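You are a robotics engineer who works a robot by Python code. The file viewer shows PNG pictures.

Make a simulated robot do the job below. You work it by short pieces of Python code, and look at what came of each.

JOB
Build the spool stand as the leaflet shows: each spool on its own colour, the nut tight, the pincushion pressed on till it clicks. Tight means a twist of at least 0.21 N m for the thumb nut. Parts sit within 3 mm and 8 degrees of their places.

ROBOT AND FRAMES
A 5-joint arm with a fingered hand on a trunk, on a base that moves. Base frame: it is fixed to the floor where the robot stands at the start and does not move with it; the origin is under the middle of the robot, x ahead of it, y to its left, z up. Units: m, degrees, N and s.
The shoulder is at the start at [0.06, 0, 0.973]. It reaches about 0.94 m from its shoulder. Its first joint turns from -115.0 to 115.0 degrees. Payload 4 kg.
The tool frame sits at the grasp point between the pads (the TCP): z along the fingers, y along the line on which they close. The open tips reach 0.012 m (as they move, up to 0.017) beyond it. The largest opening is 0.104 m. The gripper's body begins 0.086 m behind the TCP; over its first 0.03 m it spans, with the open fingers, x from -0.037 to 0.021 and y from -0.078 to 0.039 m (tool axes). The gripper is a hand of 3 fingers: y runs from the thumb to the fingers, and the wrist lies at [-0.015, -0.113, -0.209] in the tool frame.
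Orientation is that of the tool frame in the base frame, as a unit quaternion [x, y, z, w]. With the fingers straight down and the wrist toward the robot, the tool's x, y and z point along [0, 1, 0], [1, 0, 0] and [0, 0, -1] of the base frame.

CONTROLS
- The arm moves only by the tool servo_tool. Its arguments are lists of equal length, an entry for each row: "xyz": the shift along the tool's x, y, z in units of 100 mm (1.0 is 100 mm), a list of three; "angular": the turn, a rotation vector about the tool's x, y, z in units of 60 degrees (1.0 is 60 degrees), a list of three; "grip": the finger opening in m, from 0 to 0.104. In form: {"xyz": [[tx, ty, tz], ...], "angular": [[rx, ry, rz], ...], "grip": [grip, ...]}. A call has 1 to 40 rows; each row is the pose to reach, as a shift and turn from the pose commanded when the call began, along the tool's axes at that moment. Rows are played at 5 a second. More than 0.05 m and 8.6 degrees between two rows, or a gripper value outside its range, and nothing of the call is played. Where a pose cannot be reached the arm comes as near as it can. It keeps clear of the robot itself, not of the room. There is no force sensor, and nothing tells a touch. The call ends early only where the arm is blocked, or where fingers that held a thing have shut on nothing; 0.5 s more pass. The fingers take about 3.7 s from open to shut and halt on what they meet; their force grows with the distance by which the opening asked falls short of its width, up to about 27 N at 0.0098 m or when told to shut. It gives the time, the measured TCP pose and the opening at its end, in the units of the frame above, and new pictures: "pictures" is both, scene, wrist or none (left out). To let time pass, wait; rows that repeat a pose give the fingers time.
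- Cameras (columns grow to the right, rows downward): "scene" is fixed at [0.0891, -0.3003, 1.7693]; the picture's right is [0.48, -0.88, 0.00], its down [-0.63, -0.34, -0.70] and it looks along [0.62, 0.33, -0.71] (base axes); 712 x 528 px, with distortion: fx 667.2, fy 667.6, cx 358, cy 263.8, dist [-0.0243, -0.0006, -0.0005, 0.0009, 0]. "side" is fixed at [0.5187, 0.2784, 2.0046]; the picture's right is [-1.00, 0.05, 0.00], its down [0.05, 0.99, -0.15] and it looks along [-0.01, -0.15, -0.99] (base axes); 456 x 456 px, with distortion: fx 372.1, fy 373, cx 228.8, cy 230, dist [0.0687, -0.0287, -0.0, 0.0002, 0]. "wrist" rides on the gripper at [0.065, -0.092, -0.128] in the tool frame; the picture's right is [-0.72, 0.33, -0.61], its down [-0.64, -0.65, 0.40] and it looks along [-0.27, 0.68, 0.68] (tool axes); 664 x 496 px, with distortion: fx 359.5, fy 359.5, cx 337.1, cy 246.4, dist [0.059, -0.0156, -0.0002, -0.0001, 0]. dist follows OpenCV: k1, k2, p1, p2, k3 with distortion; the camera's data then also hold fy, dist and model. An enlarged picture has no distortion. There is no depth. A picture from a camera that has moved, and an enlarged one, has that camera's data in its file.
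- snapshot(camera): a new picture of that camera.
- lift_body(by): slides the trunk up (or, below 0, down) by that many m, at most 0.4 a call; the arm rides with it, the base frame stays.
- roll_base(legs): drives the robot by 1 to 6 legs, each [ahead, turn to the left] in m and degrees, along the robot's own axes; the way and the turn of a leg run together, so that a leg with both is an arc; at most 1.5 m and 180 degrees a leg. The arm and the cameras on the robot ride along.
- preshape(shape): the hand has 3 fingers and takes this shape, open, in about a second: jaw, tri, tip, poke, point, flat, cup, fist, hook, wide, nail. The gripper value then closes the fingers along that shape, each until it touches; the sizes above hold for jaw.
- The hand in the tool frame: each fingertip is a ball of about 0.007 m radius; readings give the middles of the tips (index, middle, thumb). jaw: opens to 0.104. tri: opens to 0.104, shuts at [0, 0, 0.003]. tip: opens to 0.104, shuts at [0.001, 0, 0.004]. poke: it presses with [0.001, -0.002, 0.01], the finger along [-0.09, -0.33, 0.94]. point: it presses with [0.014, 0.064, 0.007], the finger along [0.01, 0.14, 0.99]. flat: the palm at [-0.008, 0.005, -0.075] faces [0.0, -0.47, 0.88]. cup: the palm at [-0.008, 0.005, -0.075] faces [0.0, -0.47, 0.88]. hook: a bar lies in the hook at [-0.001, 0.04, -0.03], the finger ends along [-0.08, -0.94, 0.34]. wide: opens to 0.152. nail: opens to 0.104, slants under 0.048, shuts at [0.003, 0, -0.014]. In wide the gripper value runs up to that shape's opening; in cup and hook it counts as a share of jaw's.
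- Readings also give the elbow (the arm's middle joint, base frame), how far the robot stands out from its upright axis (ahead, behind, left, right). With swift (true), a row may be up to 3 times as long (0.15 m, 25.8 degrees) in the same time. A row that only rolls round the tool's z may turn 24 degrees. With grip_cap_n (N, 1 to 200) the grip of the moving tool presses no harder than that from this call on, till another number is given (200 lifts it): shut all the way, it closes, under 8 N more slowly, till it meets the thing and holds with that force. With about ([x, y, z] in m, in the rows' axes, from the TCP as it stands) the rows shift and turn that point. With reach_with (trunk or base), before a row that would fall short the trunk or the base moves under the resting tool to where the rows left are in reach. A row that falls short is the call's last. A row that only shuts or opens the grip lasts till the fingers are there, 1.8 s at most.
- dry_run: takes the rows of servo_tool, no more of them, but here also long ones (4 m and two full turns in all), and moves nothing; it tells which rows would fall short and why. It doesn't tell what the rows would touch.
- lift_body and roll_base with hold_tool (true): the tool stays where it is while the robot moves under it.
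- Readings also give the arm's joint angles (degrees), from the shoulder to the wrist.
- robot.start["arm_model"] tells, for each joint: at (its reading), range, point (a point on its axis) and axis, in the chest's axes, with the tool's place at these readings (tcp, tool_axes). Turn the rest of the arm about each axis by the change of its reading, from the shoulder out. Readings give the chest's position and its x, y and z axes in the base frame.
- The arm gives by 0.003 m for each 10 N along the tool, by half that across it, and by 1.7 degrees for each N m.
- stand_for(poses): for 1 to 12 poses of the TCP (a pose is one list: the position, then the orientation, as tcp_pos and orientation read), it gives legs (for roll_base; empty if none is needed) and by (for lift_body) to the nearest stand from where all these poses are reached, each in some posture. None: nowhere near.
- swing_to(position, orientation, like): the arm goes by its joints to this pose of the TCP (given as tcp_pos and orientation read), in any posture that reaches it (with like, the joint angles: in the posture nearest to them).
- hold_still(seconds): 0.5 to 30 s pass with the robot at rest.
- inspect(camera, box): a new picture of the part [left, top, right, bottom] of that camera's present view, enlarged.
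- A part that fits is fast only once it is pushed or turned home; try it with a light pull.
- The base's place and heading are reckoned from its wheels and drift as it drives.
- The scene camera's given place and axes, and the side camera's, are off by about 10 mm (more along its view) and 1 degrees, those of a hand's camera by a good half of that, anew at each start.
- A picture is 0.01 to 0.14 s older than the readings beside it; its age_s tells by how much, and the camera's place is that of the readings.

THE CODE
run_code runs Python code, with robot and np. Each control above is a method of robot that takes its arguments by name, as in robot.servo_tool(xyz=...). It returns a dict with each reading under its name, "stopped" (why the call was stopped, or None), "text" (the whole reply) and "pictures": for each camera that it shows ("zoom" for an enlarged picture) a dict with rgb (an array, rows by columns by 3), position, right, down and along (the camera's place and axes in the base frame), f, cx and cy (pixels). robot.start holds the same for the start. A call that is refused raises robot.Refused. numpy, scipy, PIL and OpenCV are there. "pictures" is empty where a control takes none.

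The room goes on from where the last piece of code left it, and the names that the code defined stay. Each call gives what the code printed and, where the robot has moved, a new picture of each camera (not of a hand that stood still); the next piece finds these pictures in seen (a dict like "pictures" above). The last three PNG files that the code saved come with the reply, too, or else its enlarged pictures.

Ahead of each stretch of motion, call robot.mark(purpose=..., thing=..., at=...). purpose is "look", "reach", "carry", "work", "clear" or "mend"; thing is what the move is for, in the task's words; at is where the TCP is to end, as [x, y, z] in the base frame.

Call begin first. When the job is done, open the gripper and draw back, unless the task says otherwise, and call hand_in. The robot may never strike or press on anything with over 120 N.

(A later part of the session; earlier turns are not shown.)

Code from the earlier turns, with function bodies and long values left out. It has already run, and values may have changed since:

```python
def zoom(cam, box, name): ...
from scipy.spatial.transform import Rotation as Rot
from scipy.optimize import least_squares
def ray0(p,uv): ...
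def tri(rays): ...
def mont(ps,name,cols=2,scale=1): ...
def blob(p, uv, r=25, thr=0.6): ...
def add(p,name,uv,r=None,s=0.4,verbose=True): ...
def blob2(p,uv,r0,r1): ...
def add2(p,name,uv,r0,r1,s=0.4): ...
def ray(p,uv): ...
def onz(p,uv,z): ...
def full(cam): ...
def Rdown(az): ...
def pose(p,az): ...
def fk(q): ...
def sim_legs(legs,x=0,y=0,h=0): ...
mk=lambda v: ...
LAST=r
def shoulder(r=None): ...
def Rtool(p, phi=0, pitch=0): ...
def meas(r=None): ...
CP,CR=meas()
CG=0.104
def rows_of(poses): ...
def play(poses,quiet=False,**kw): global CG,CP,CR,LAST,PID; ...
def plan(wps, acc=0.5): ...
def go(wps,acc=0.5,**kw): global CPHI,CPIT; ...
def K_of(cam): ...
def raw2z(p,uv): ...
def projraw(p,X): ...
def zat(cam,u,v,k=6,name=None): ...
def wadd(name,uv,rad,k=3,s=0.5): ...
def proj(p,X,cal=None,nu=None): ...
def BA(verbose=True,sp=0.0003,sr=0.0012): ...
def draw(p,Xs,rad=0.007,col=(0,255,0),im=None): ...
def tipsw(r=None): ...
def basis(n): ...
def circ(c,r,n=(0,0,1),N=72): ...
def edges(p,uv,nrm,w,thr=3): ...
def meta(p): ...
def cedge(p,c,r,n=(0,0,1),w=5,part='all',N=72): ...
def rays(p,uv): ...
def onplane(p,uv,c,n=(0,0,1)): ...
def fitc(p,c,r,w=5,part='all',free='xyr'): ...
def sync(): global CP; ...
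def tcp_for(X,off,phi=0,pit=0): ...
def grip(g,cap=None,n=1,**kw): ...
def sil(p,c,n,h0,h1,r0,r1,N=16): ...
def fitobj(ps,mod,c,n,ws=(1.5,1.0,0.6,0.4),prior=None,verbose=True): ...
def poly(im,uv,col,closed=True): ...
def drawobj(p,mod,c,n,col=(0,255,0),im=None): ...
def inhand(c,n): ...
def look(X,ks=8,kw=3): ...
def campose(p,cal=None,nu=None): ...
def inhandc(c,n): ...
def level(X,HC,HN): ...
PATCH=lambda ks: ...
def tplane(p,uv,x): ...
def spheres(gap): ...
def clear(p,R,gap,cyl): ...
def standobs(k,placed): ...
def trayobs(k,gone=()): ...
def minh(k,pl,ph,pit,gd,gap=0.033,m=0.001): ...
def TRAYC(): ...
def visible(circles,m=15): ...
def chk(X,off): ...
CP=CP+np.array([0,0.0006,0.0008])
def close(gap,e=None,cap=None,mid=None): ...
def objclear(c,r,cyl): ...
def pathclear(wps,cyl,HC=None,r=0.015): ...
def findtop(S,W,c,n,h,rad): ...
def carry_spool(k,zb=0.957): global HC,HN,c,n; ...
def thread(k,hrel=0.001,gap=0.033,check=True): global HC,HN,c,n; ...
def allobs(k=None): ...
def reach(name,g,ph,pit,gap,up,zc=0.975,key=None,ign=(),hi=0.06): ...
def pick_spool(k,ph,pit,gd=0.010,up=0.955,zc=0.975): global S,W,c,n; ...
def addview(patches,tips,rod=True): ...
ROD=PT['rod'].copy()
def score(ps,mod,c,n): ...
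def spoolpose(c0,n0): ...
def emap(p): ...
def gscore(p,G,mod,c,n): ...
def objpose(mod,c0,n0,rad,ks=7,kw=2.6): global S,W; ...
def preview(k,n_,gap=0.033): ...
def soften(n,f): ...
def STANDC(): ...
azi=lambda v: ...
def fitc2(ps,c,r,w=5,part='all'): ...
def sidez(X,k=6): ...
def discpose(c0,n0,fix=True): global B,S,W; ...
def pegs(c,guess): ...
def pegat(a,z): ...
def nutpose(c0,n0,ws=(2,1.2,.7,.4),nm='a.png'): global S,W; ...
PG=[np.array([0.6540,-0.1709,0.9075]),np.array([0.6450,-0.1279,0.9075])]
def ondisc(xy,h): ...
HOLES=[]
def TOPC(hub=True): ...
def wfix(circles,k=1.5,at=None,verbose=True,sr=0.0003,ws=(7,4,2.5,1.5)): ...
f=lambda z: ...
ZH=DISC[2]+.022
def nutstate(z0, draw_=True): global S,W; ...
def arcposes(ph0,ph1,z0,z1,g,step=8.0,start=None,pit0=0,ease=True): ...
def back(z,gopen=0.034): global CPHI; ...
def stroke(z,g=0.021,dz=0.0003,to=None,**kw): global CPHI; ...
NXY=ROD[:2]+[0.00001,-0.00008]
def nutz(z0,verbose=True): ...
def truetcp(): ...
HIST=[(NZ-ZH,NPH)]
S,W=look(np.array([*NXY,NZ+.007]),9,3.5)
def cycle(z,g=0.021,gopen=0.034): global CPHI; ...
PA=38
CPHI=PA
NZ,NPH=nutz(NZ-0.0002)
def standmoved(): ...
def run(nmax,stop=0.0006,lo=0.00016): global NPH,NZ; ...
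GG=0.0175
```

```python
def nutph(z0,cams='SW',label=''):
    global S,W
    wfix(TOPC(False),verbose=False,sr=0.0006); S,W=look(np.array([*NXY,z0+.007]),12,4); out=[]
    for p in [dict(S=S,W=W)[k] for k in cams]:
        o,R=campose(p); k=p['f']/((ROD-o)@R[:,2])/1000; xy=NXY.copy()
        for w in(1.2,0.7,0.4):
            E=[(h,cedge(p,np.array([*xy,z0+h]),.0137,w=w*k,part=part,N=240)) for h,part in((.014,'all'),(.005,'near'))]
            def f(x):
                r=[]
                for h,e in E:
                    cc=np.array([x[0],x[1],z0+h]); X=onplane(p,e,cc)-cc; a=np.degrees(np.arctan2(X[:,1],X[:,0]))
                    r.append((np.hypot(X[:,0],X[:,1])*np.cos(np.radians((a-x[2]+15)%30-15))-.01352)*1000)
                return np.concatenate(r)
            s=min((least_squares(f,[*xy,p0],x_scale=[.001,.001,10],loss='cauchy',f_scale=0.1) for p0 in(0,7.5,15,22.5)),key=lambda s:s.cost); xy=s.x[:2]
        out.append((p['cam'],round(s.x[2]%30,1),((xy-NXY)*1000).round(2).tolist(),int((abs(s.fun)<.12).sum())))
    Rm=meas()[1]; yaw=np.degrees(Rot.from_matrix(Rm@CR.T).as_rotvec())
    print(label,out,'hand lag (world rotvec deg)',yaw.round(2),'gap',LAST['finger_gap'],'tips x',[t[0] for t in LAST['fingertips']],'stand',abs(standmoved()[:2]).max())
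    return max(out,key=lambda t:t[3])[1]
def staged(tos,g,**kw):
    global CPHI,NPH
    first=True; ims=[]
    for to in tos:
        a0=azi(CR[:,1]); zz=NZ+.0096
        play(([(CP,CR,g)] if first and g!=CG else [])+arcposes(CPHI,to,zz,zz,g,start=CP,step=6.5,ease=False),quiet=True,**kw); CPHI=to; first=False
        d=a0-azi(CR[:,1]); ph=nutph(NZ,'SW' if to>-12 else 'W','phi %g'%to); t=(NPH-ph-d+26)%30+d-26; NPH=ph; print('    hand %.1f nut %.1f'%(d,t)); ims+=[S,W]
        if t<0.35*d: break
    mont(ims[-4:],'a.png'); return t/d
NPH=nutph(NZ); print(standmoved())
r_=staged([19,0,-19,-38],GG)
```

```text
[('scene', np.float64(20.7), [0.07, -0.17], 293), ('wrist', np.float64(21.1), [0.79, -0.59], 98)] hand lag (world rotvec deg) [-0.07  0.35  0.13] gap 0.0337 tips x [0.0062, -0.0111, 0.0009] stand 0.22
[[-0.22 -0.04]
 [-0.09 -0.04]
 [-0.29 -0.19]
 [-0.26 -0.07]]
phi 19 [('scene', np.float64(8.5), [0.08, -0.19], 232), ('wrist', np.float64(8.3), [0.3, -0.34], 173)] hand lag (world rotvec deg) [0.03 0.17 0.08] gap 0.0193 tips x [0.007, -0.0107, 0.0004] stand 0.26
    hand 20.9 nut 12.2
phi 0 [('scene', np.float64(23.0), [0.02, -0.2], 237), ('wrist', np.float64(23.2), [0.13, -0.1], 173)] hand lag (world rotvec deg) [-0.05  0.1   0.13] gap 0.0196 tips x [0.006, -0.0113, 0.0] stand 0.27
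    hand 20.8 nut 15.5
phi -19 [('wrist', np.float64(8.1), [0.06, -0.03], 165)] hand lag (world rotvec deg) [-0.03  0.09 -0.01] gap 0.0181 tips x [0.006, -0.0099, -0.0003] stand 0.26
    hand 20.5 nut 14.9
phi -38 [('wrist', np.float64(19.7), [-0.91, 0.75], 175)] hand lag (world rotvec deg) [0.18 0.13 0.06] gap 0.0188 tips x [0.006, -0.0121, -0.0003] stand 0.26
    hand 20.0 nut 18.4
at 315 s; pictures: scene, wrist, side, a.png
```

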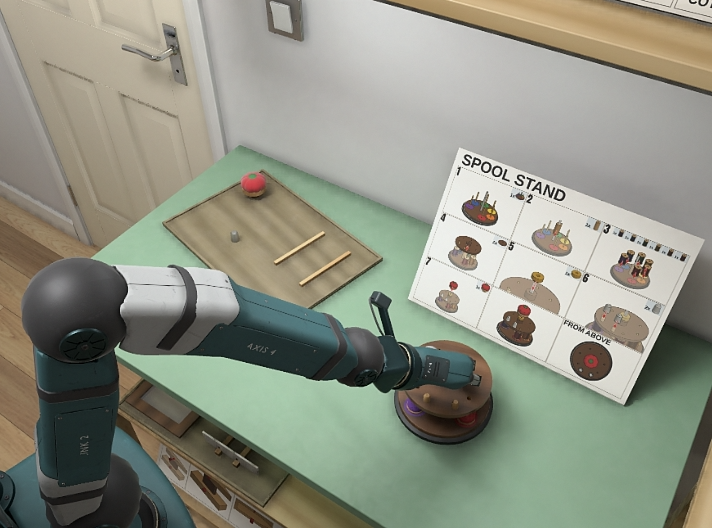

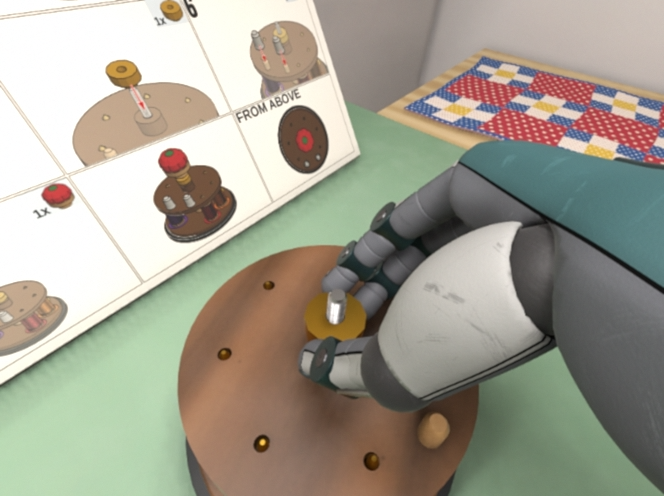

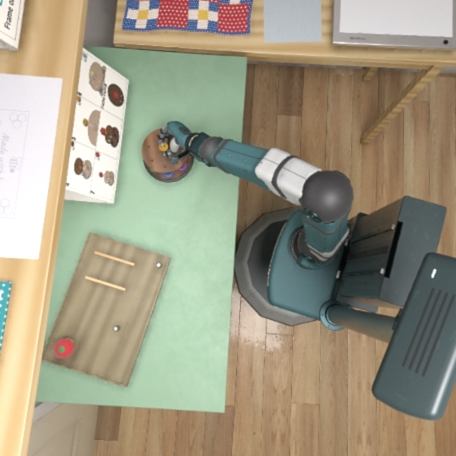

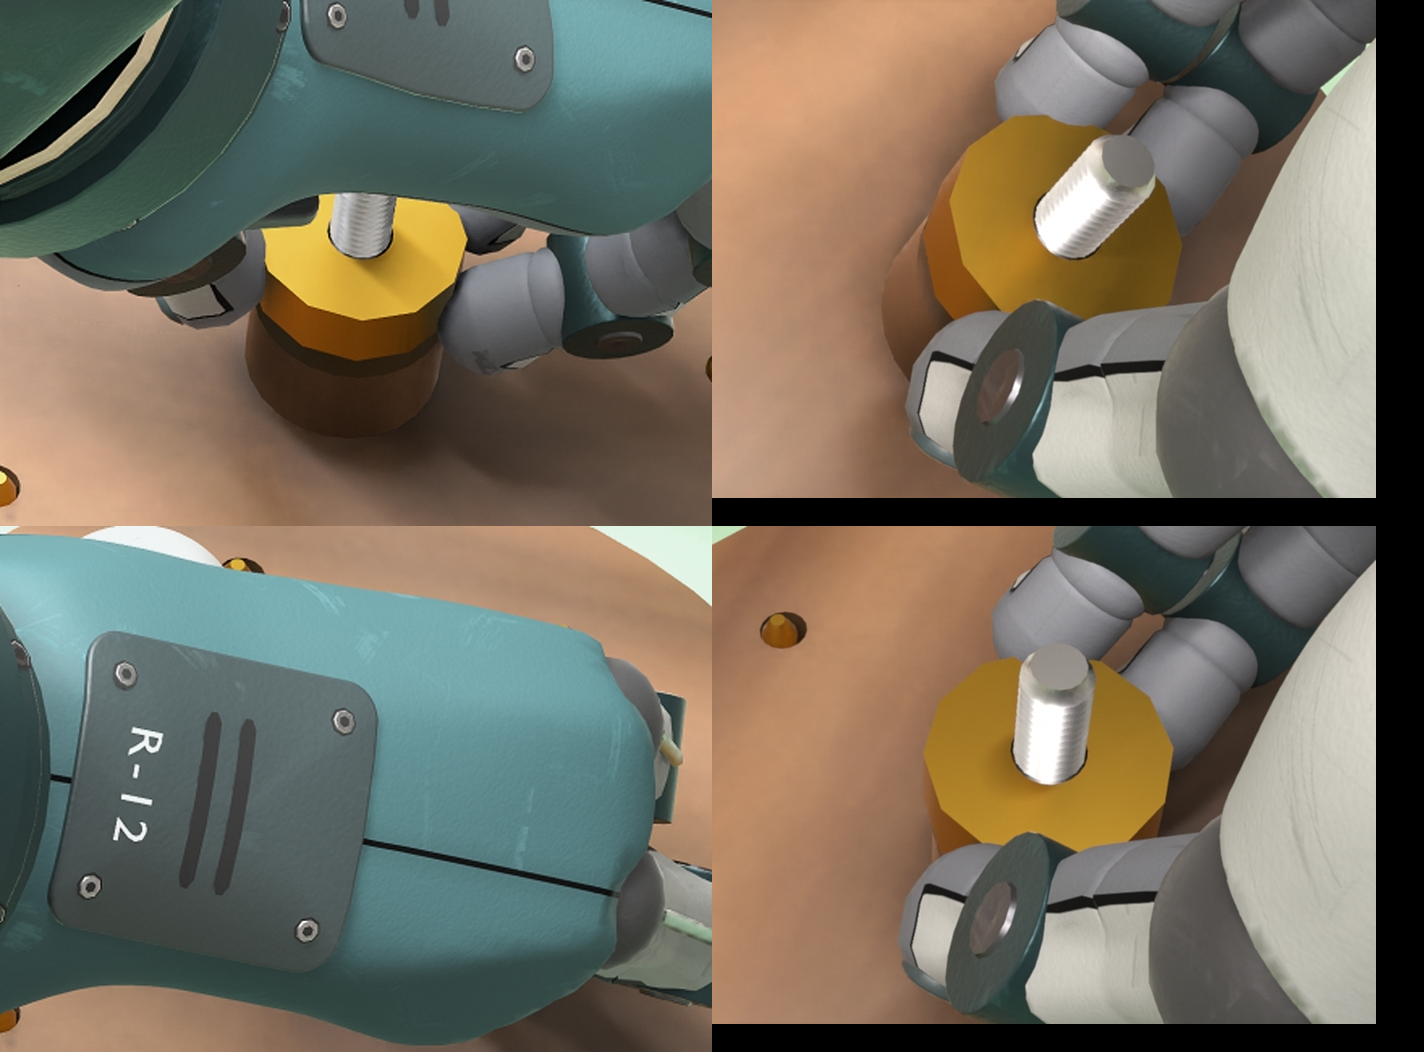

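```python
def regrip(to,gopen=0.034):
    global CPHI,NPH,NZ
    play([(CP,CR,gopen)]+arcposes(CPHI,to,NZ+.0096,NZ+.0096,gopen,step=8.3,start=CP),quiet=True); CPHI=to
    NZ,_=nutz(NZ); NPH=nutph(NZ,'S','open')
NXY=NXY+[-0.00018,-0.00022]
regrip(30)
r_=staged([15,0,-15,-30],GG)
```

```text
nut above hub 0.302 mm phase 20.18 inl 281
open [('scene', np.float64(20.2), [0.02, -0.03], 272)] hand lag (world rotvec deg) [-0.14  0.04  0.11] gap 0.0342 tips x [0.0061, -0.011, 0.0002] stand 0.26
phi 15 [('scene', np.float64(4.9), [-0.01, -0.03], 232), ('wrist', np.float64(5.2), [0.21, 0.3], 184)] hand lag (world rotvec deg) [0.02 0.06 0.08] gap 0.0207 tips x [0.0056, -0.0111, 0.0007] stand 0.25
    hand 16.5 nut 15.3
phi 0 [('scene', np.float64(21.0), [-0.05, -0.06], 250), ('wrist', np.float64(20.6), [0.1, 0.29], 203)] hand lag (world rotvec deg) [ 0.05 -0.1  -0.13] gap 0.0204 tips x [0.0063, -0.011, 0.0007] stand 0.26
    hand 16.4 nut 13.9
phi -15 [('wrist', np.float64(6.5), [-0.82, 0.4], 178)] hand lag (world rotvec deg) [-0.25  0.09  0.25] gap 0.0205 tips x [0.0063, -0.0108, 0.0007] stand 0.26
    hand 16.2 nut 14.5
phi -30 [('wrist', np.float64(1.7), [0.05, 0.47], 197)] hand lag (world rotvec deg) [-0.08  0.19  0.  ] gap 0.0215 tips x [0.0058, -0.0107, -0.0011] stand 0.24
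    hand 16.0 nut 4.8
at 325 s; pictures: scene, wrist, side, a.png
```

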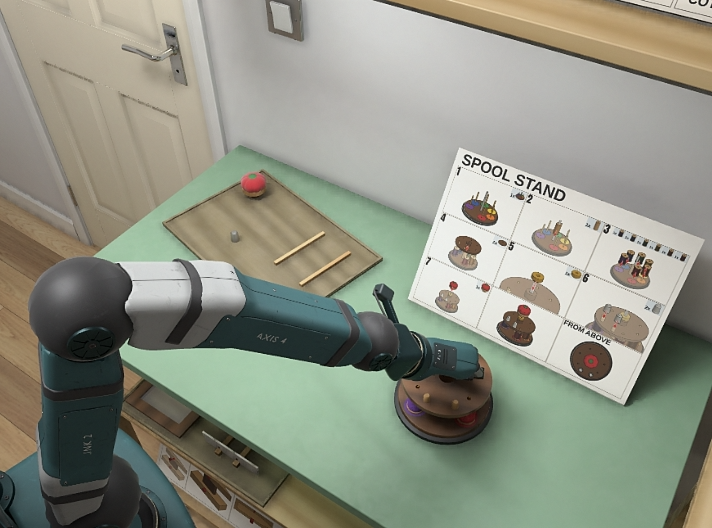

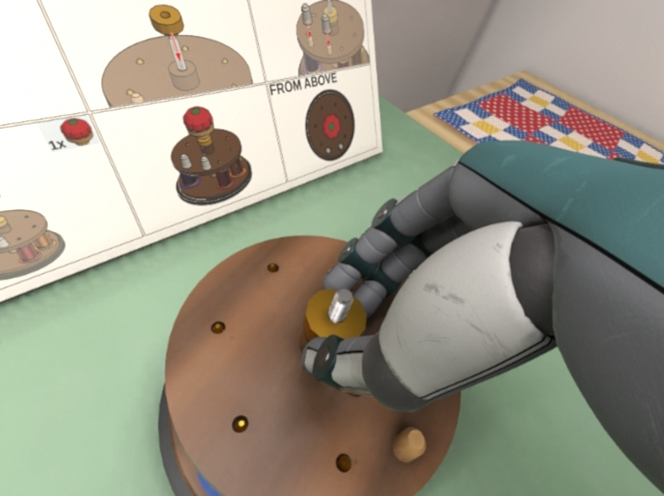

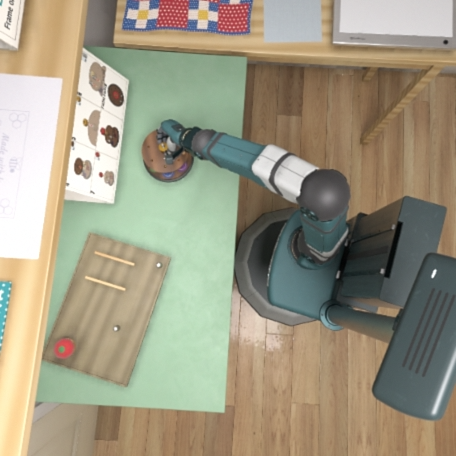

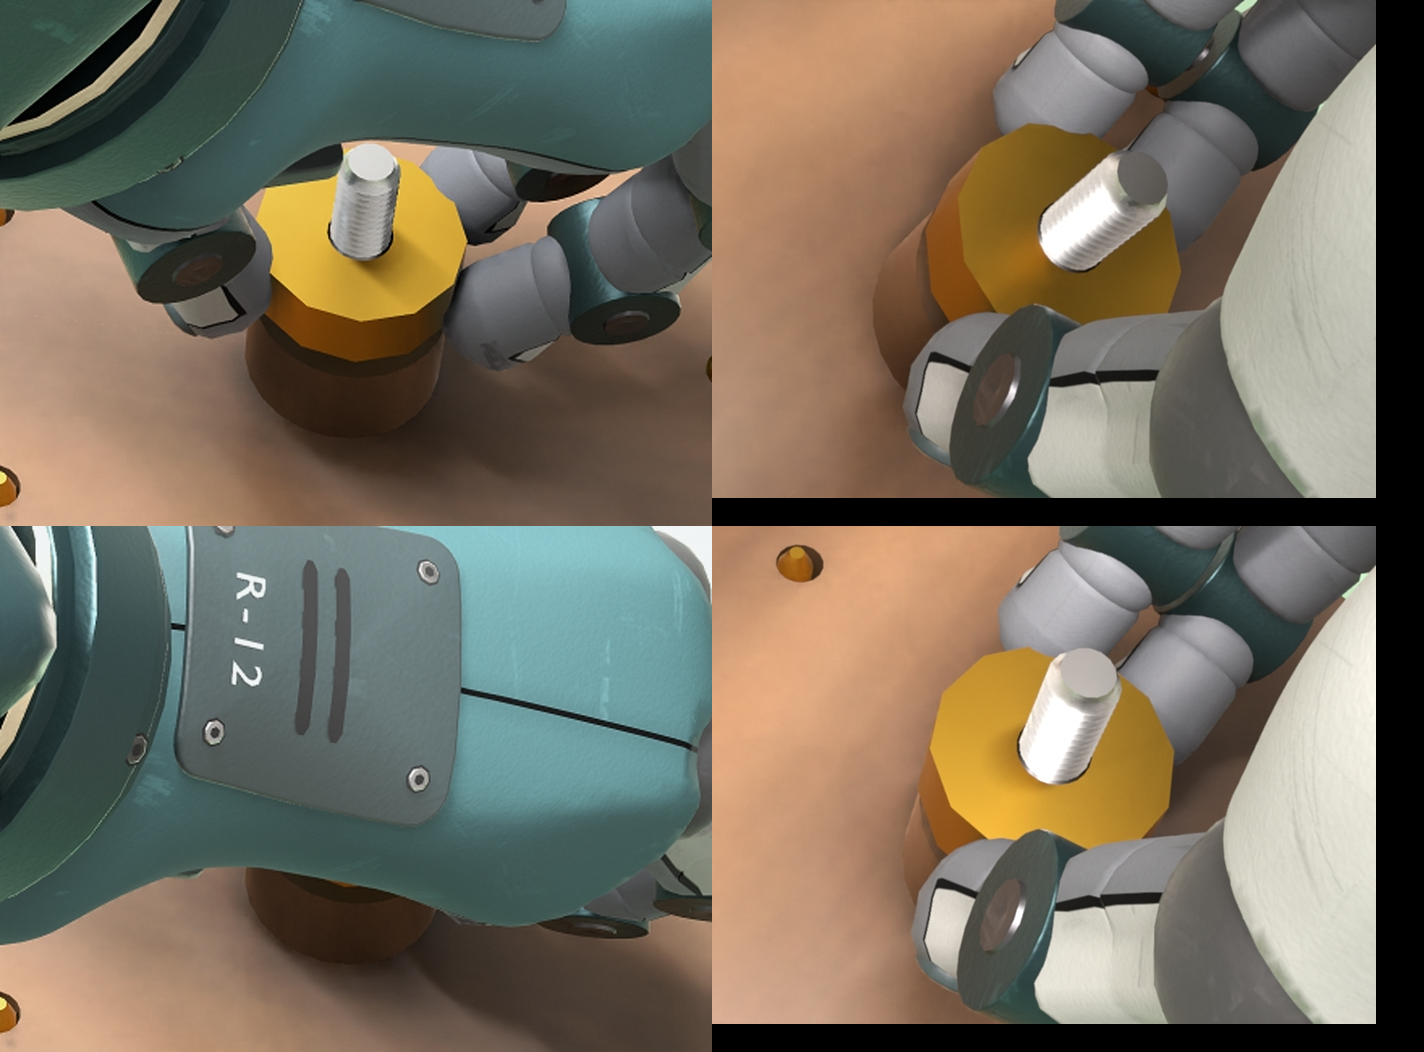

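```python
def staged(tos,g,minr=0.35,**kw):
    global CPHI,NPH
    first=True; ims=[]
    for to in tos:
        a0=azi(CR[:,1]); zz=NZ+.0093
        play(([(CP,CR,g)]*2 if first and g!=CG else [])+arcposes(CPHI,to,zz,zz,g,start=CP,step=5.5,ease=False),quiet=True,**kw); CPHI=to
        d=a0-azi(CR[:,1]); ph=nutph(NZ,'SW' if to>-18 else 'W','phi %g'%to); t=(NPH-ph-d+22)%30+d-22; NPH=ph; print('    hand %.1f nut %.1f'%(d,t),LAST['fingertips']); ims+=[S,W]
        if (t<minr*d and not first) or abs(standmoved()[:2]).max()>1.5: break
        first=False
    mont(ims[-4:],'a.png'); return t/d
regrip(22)
r_=staged([11,0,-11,-22],0.0125,minr=0.15,grip_cap_n=200)
```

```text
nut above hub 0.130 mm phase 1.52 inl 284
open [('scene', np.float64(1.4), [0.01, -0.04], 280)] hand lag (world rotvec deg) [-0.06 -0.    0.23] gap 0.0349 tips x [0.0058, -0.0101, 0.0004] stand 0.25
phi 11 [('scene', np.float64(21.1), [0.02, -0.06], 216), ('wrist', np.float64(21.4), [0.24, 0.25], 190)] hand lag (world rotvec deg) [ 0.12  0.05 -0.14] gap 0.0198 tips x [0.0058, -0.0113, -0.0002] stand 0.25
    hand 12.0 nut 10.3 [[0.0058, 0.0172, 0.0039], [-0.0113, 0.0163, 0.003], [-0.0002, -0.0168, 0.0018]]
phi 0 [('scene', np.float64(8.5), [-0.02, -0.07], 260), ('wrist', np.float64(8.9), [0.18, 0.33], 200)] hand lag (world rotvec deg) [-0.05  0.36  0.23] gap 0.0189 tips x [0.0058, -0.0113, 0.0001] stand 0.24
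    hand 12.0 nut 12.6 [[0.0058, 0.0172, 0.0039], [-0.0113, 0.0163, 0.003], [0.0001, -0.0175, 0.003]]
phi -11 [('scene', np.float64(27.5), [-0.06, -0.07], 233), ('wrist', np.float64(27.2), [-0.21, 0.24], 164)] hand lag (world rotvec deg) [0.13 0.15 0.05] gap 0.0197 tips x [0.0058, -0.0107, 0.0001] stand 0.26
    hand 11.9 nut 11.0 [[0.0058, 0.0172, 0.0039], [-0.0107, 0.0149, 0.0027], [0.0001, -0.0175, 0.003]]
phi -22 [('wrist', np.float64(17.3), [-0.15, 0.51], 173)] hand lag (world rotvec deg) [0.04 0.15 0.06] gap 0.02 tips x [0.0062, -0.0107, 0.0001] stand 0.39
    hand 11.8 nut 10.2 [[0.0062, 0.0171, 0.0036], [-0.0107, 0.0149, 0.0027], [0.0001, -0.0175, 0.003]]
at 334 s; pictures: scene, wrist, side, a.png
```

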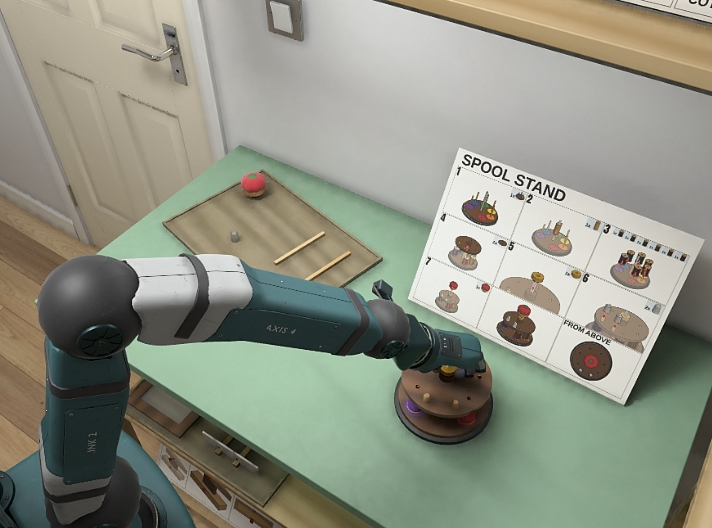

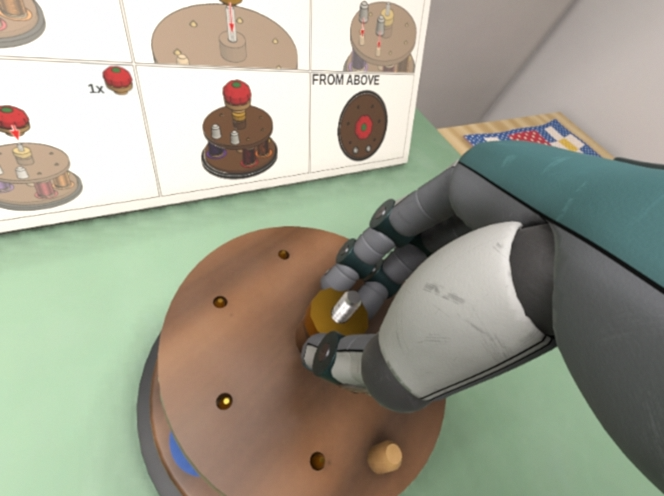

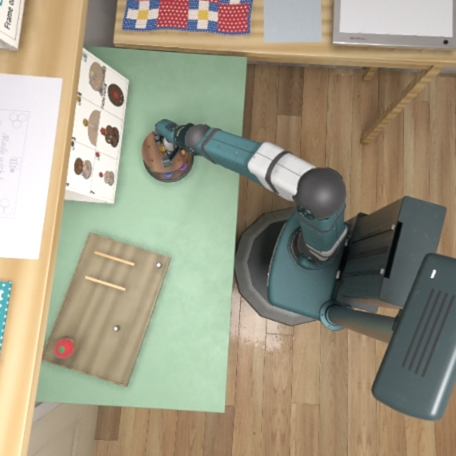

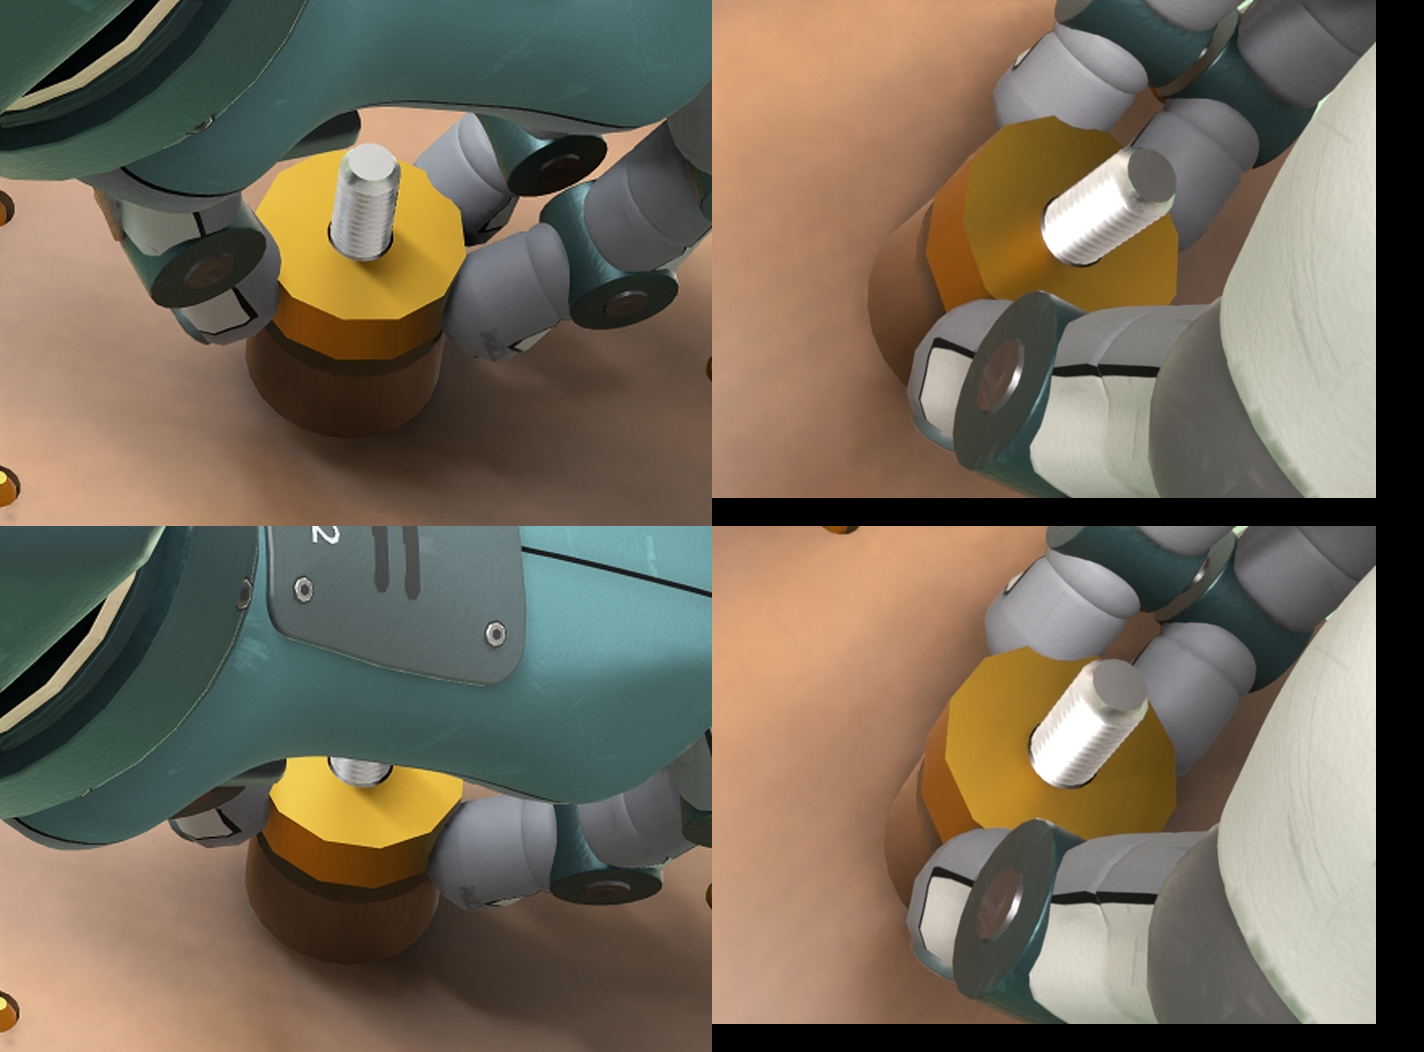

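```python
regrip(24)
r_=staged([12,0,-12,-24],0.0125,minr=0.2)
print(standmoved())
```

```text
nut above hub -0.035 mm phase 16.73 inl 285
open [('scene', np.float64(16.7), [0.02, -0.05], 304)] hand lag (world rotvec deg) [ 0.01 -0.23 -0.06] gap 0.0345 tips x [0.0069, -0.0108, 0.0001] stand 0.37
phi 12 [('scene', np.float64(7.3), [0.02, -0.07], 236), ('wrist', np.float64(7.4), [0.36, 0.09], 193)] hand lag (world rotvec deg) [-0.13  0.14  0.33] gap 0.0207 tips x [0.0059, -0.0117, 0.0005] stand 0.37
    hand 13.1 nut 9.4 [[0.0059, 0.0172, 0.0041], [-0.0117, 0.0164, 0.0036], [0.0005, -0.0175, 0.0019]]
phi 0 [('scene', np.float64(25.3), [-0.03, -0.08], 251), ('wrist', np.float64(25.8), [0.25, 0.13], 180)] hand lag (world rotvec deg) [-0.05 -0.15  0.08] gap 0.0209 tips x [0.0073, -0.0117, 0.0005] stand 0.4
    hand 13.1 nut 12.0 [[0.0073, 0.0167, 0.0036], [-0.0117, 0.0164, 0.0036], [0.0005, -0.0175, 0.0019]]
phi -12 [('scene', np.float64(12.1), [-0.08, -0.11], 234), ('wrist', np.float64(12.2), [0.2, 0.25], 156)] hand lag (world rotvec deg) [-0.24  0.23  0.24] gap 0.0197 tips x [0.0073, -0.0117, 0.0015] stand 0.42
    hand 13.0 nut 13.2 [[0.0073, 0.0167, 0.0036], [-0.0117, 0.0164, 0.0036], [0.0015, -0.0163, 0.0017]]
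phi -24 [('wrist', np.float64(1.3), [-0.09, 0.11], 172)] hand lag (world rotvec deg) [-0.22  0.14  0.18] gap 0.0198 tips x [0.0065, -0.0117, 0.0002] stand 0.44
    hand 12.8 nut 10.8 [[0.0065, 0.0169, 0.004], [-0.0117, 0.0164, 0.0036], [0.0002, -0.0171, 0.0021]]
[[-0.43  0.05]
 [-0.17  0.17]
 [-0.65 -0.39]
 [-0.63 -0.03]]
at 342 s; pictures: scene, wrist, side, a.png
```

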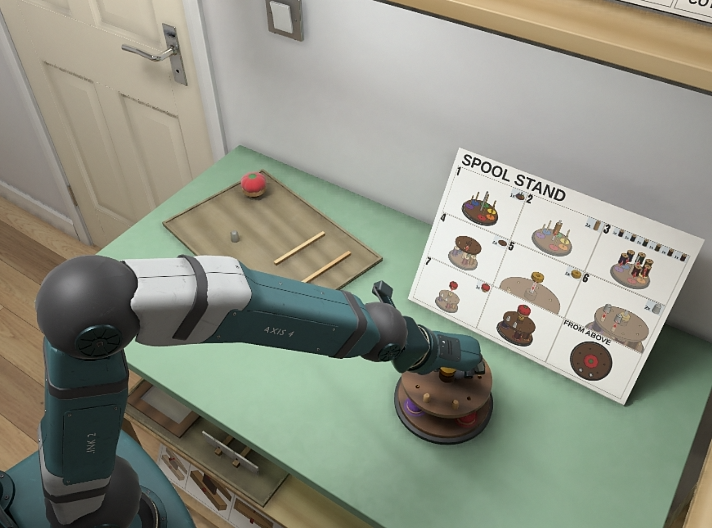

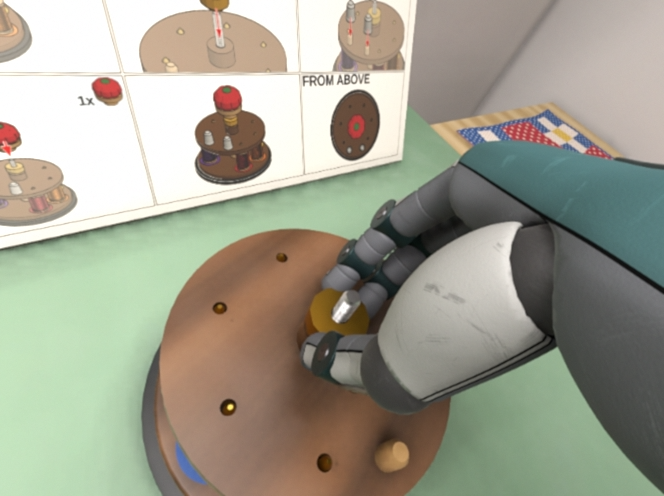

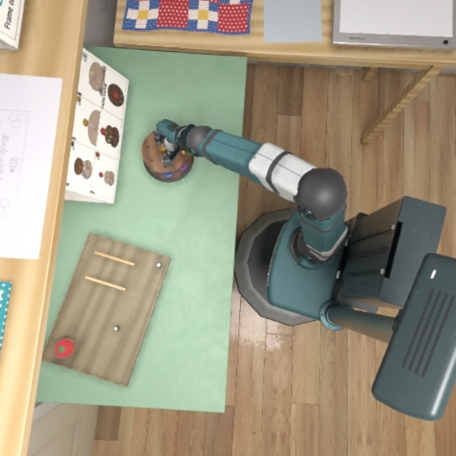

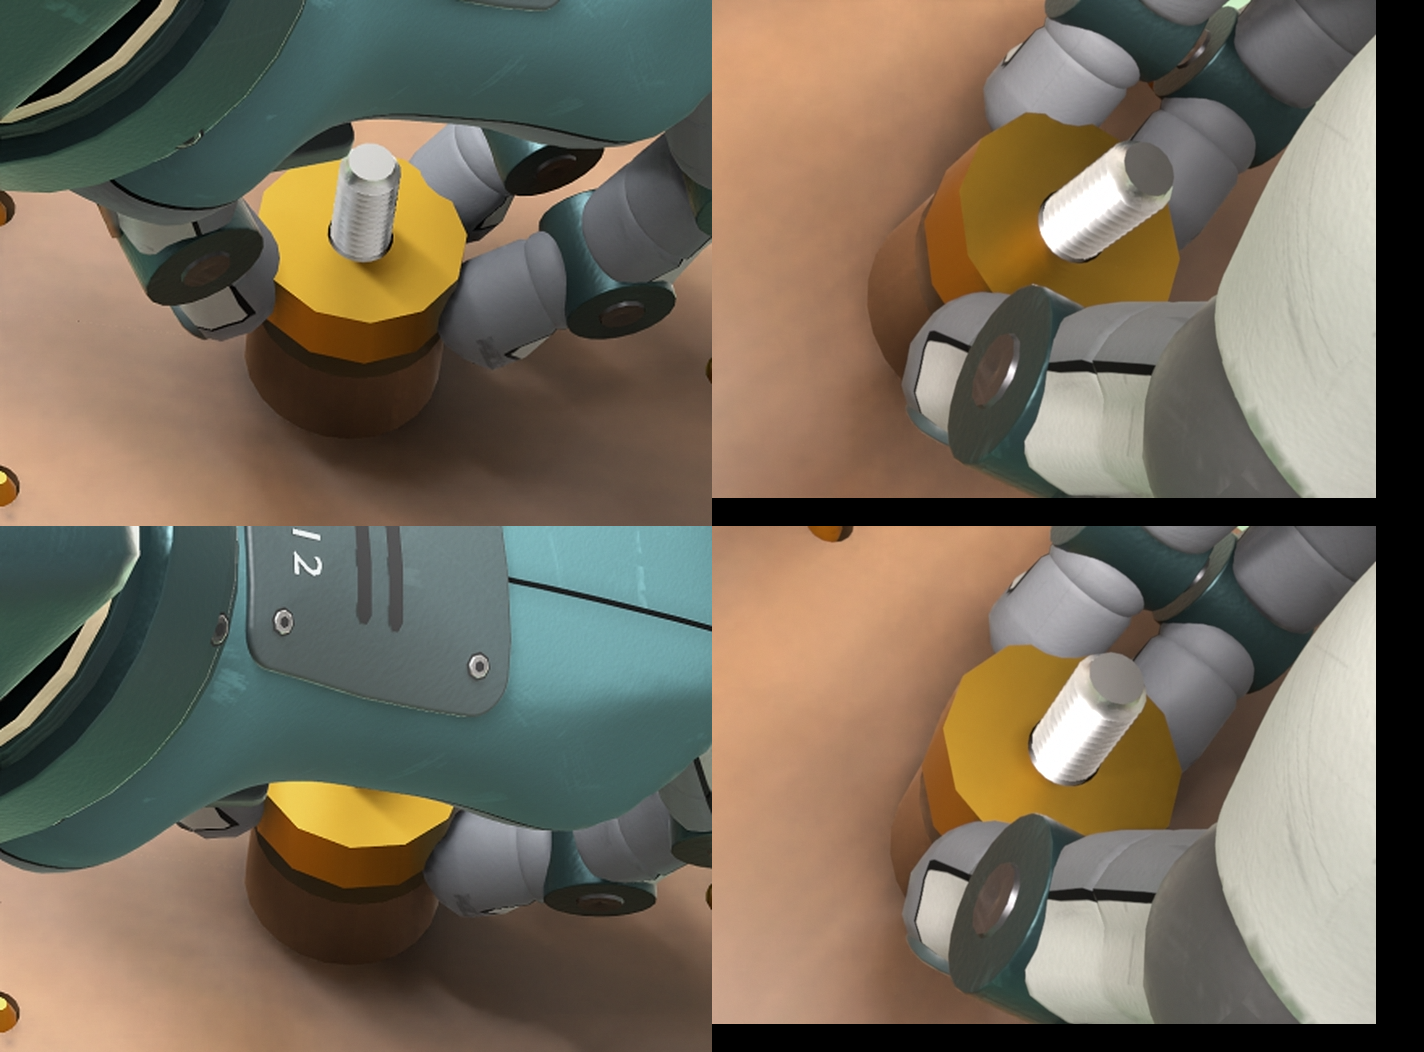

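```python
def camR():
    p=zat('wrist',320,325,3); campose(p); return p['_R']
def regrip(to,gopen=0.034):
    global CPHI,NPH,NZ
    R0=camR(); grip(gopen,quiet=True); R1=camR(); print('spring-back of hand on release (world deg)',np.degrees(Rot.from_matrix(R1@R0.T).as_rotvec()).round(3))
    play(arcposes(CPHI,to,NZ+.0096,NZ+.0096,gopen,step=8.3,start=CP),quiet=True); CPHI=to
    NZ,_=nutz(NZ); NPH=nutph(NZ,'S','open')
regrip(24)
r_=staged([12,0,-12,-24],0.0125,minr=0.25)
print(standmoved())
```

```text
spring-back of hand on release (world deg) [-0.025  0.055 -0.253]
nut above hub -0.140 mm phase 1.76 inl 256
open [('scene', np.float64(1.5), [0.03, -0.07], 294)] hand lag (world rotvec deg) [-0.15 -0.21 -0.06] gap 0.0357 tips x [0.0059, -0.0124, 0.0002] stand 0.41
phi 12 [('scene', np.float64(27.2), [0.02, -0.11], 210), ('wrist', np.float64(27.4), [-0.25, 0.1], 158)] hand lag (world rotvec deg) [-0.01 -0.08  0.02] gap 0.0219 tips x [0.0066, -0.0115, -0.0009] stand 0.43
    hand 13.1 nut 4.3 [[0.0066, 0.0163, 0.0025], [-0.0115, 0.0168, 0.0031], [-0.0009, -0.016, 0.0021]]
phi 0 [('scene', np.float64(16.2), [-0.05, -0.11], 226), ('wrist', np.float64(16.7), [0.27, 0.07], 165)] hand lag (world rotvec deg) [0.05 0.15 0.23] gap 0.0208 tips x [0.0062, -0.0115, -0.0009] stand 0.46
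    hand 13.1 nut 11.0 [[0.0062, 0.0168, 0.0035], [-0.0115, 0.0168, 0.0031], [-0.0009, -0.016, 0.0021]]
phi -12 [('scene', np.float64(7.2), [-0.08, -0.13], 229), ('wrist', np.float64(6.7), [0.02, 0.18], 165)] hand lag (world rotvec deg) [-0.08  0.4   0.51] gap 0.0207 tips x [0.0074, -0.0115, -0.0007] stand 0.47
    hand 13.0 nut 9.0 [[0.0074, 0.0155, 0.0026], [-0.0115, 0.0168, 0.0031], [-0.0007, -0.0161, 0.0017]]
phi -24 [('wrist', np.float64(0.5), [0.11, 0.2], 170)] hand lag (world rotvec deg) [-0.21  0.36  0.56] gap 0.0207 tips x [0.0067, -0.0115, 0.0005] stand 0.51
    hand 12.8 nut 6.7 [[0.0067, 0.017, 0.0038], [-0.0115, 0.0168, 0.0031], [0.0005, -0.0175, 0.003]]
[[-0.48  0.  ]
 [-0.2   0.13]
 [-0.74 -0.45]
 [-0.66 -0.05]]
at 351 s; pictures: scene, wrist, side, a.png
```

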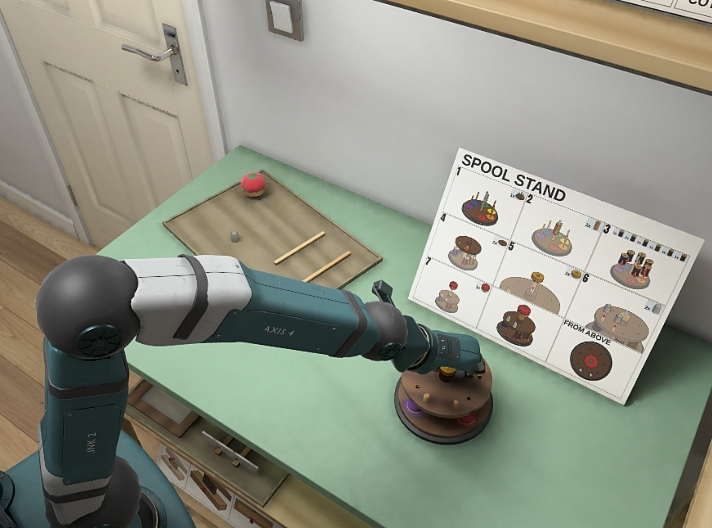

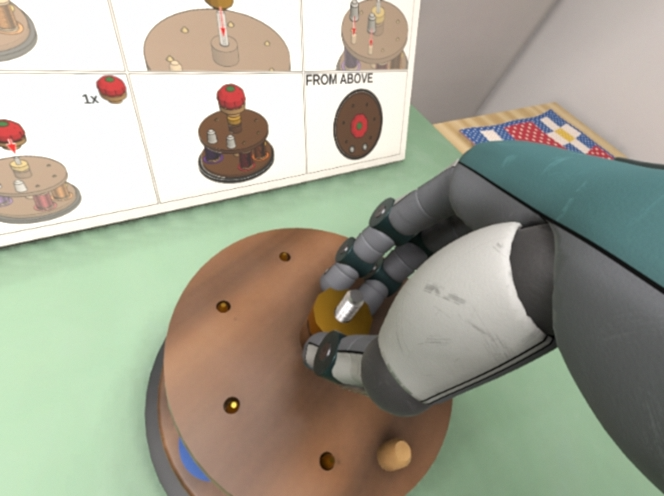

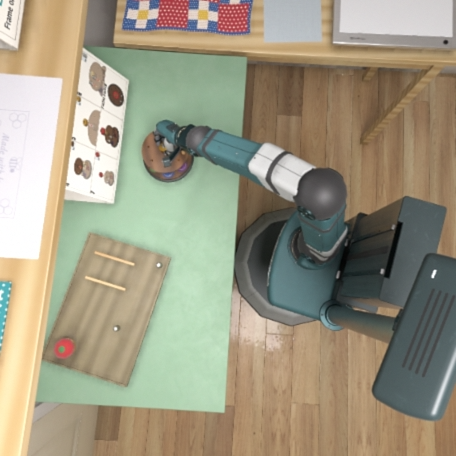

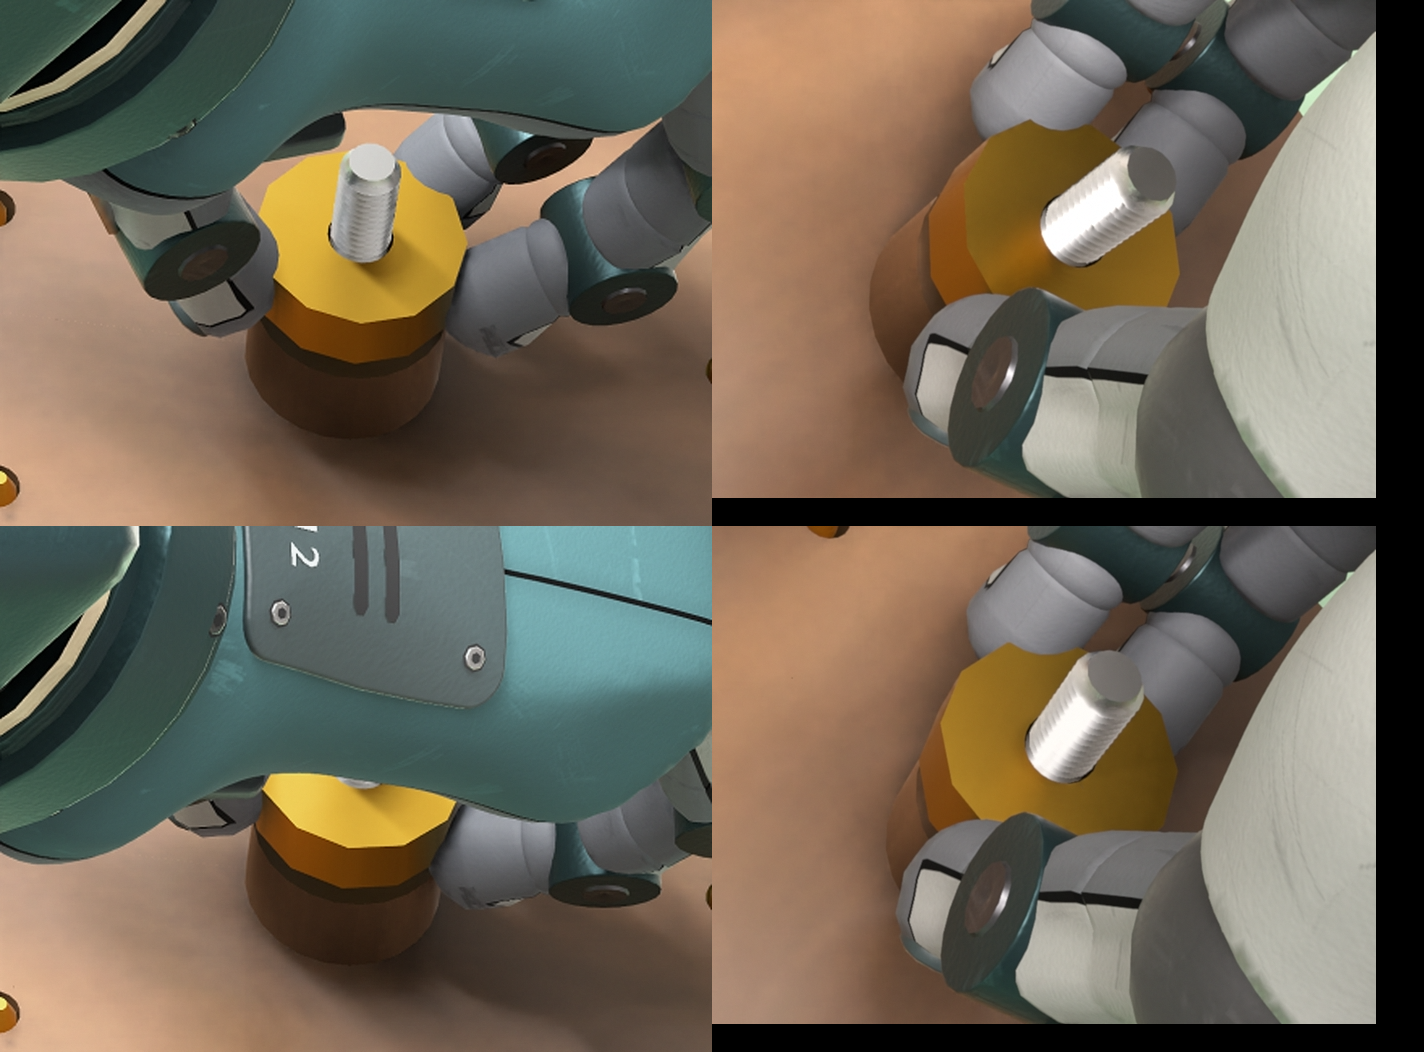

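```python
R0=camR(); robot.mark(purpose='clear',thing='thumb nut',at=list(map(float,CP))); grip(0.034); R1=camR(); sb=np.degrees(Rot.from_matrix(R1@R0.T).as_rotvec()); print('spring-back',sb.round(3),'N m',-sb[2]/1.7)
print(nutph(NZ,'W','open'))
```

```text
t 351.9 tcp [ 0.7028 -0.1401  0.9216] err mm [ 1.63 -1.74  1.85] deg [-0.06 -0.23 -0.21] gap 0.0353 tips [[0.0071, 0.0231, 0.0041], [-0.0115, 0.0228, 0.0033], [-0.001, -0.0255, 0.0023]]
spring-back [-0.046 -0.244 -0.495] N m 0.2911308601704064
open [('wrist', np.float64(1.2), [0.09, 0.22], 239)] hand lag (world rotvec deg) [-0.22  0.14  0.18] gap 0.0353 tips x [0.0071, -0.0115, -0.001] stand 0.42
1.2
at 352 s; pictures: scene, wrist, side, 880_zoom.png, 881_zoom.png, 882_zoom.png
```

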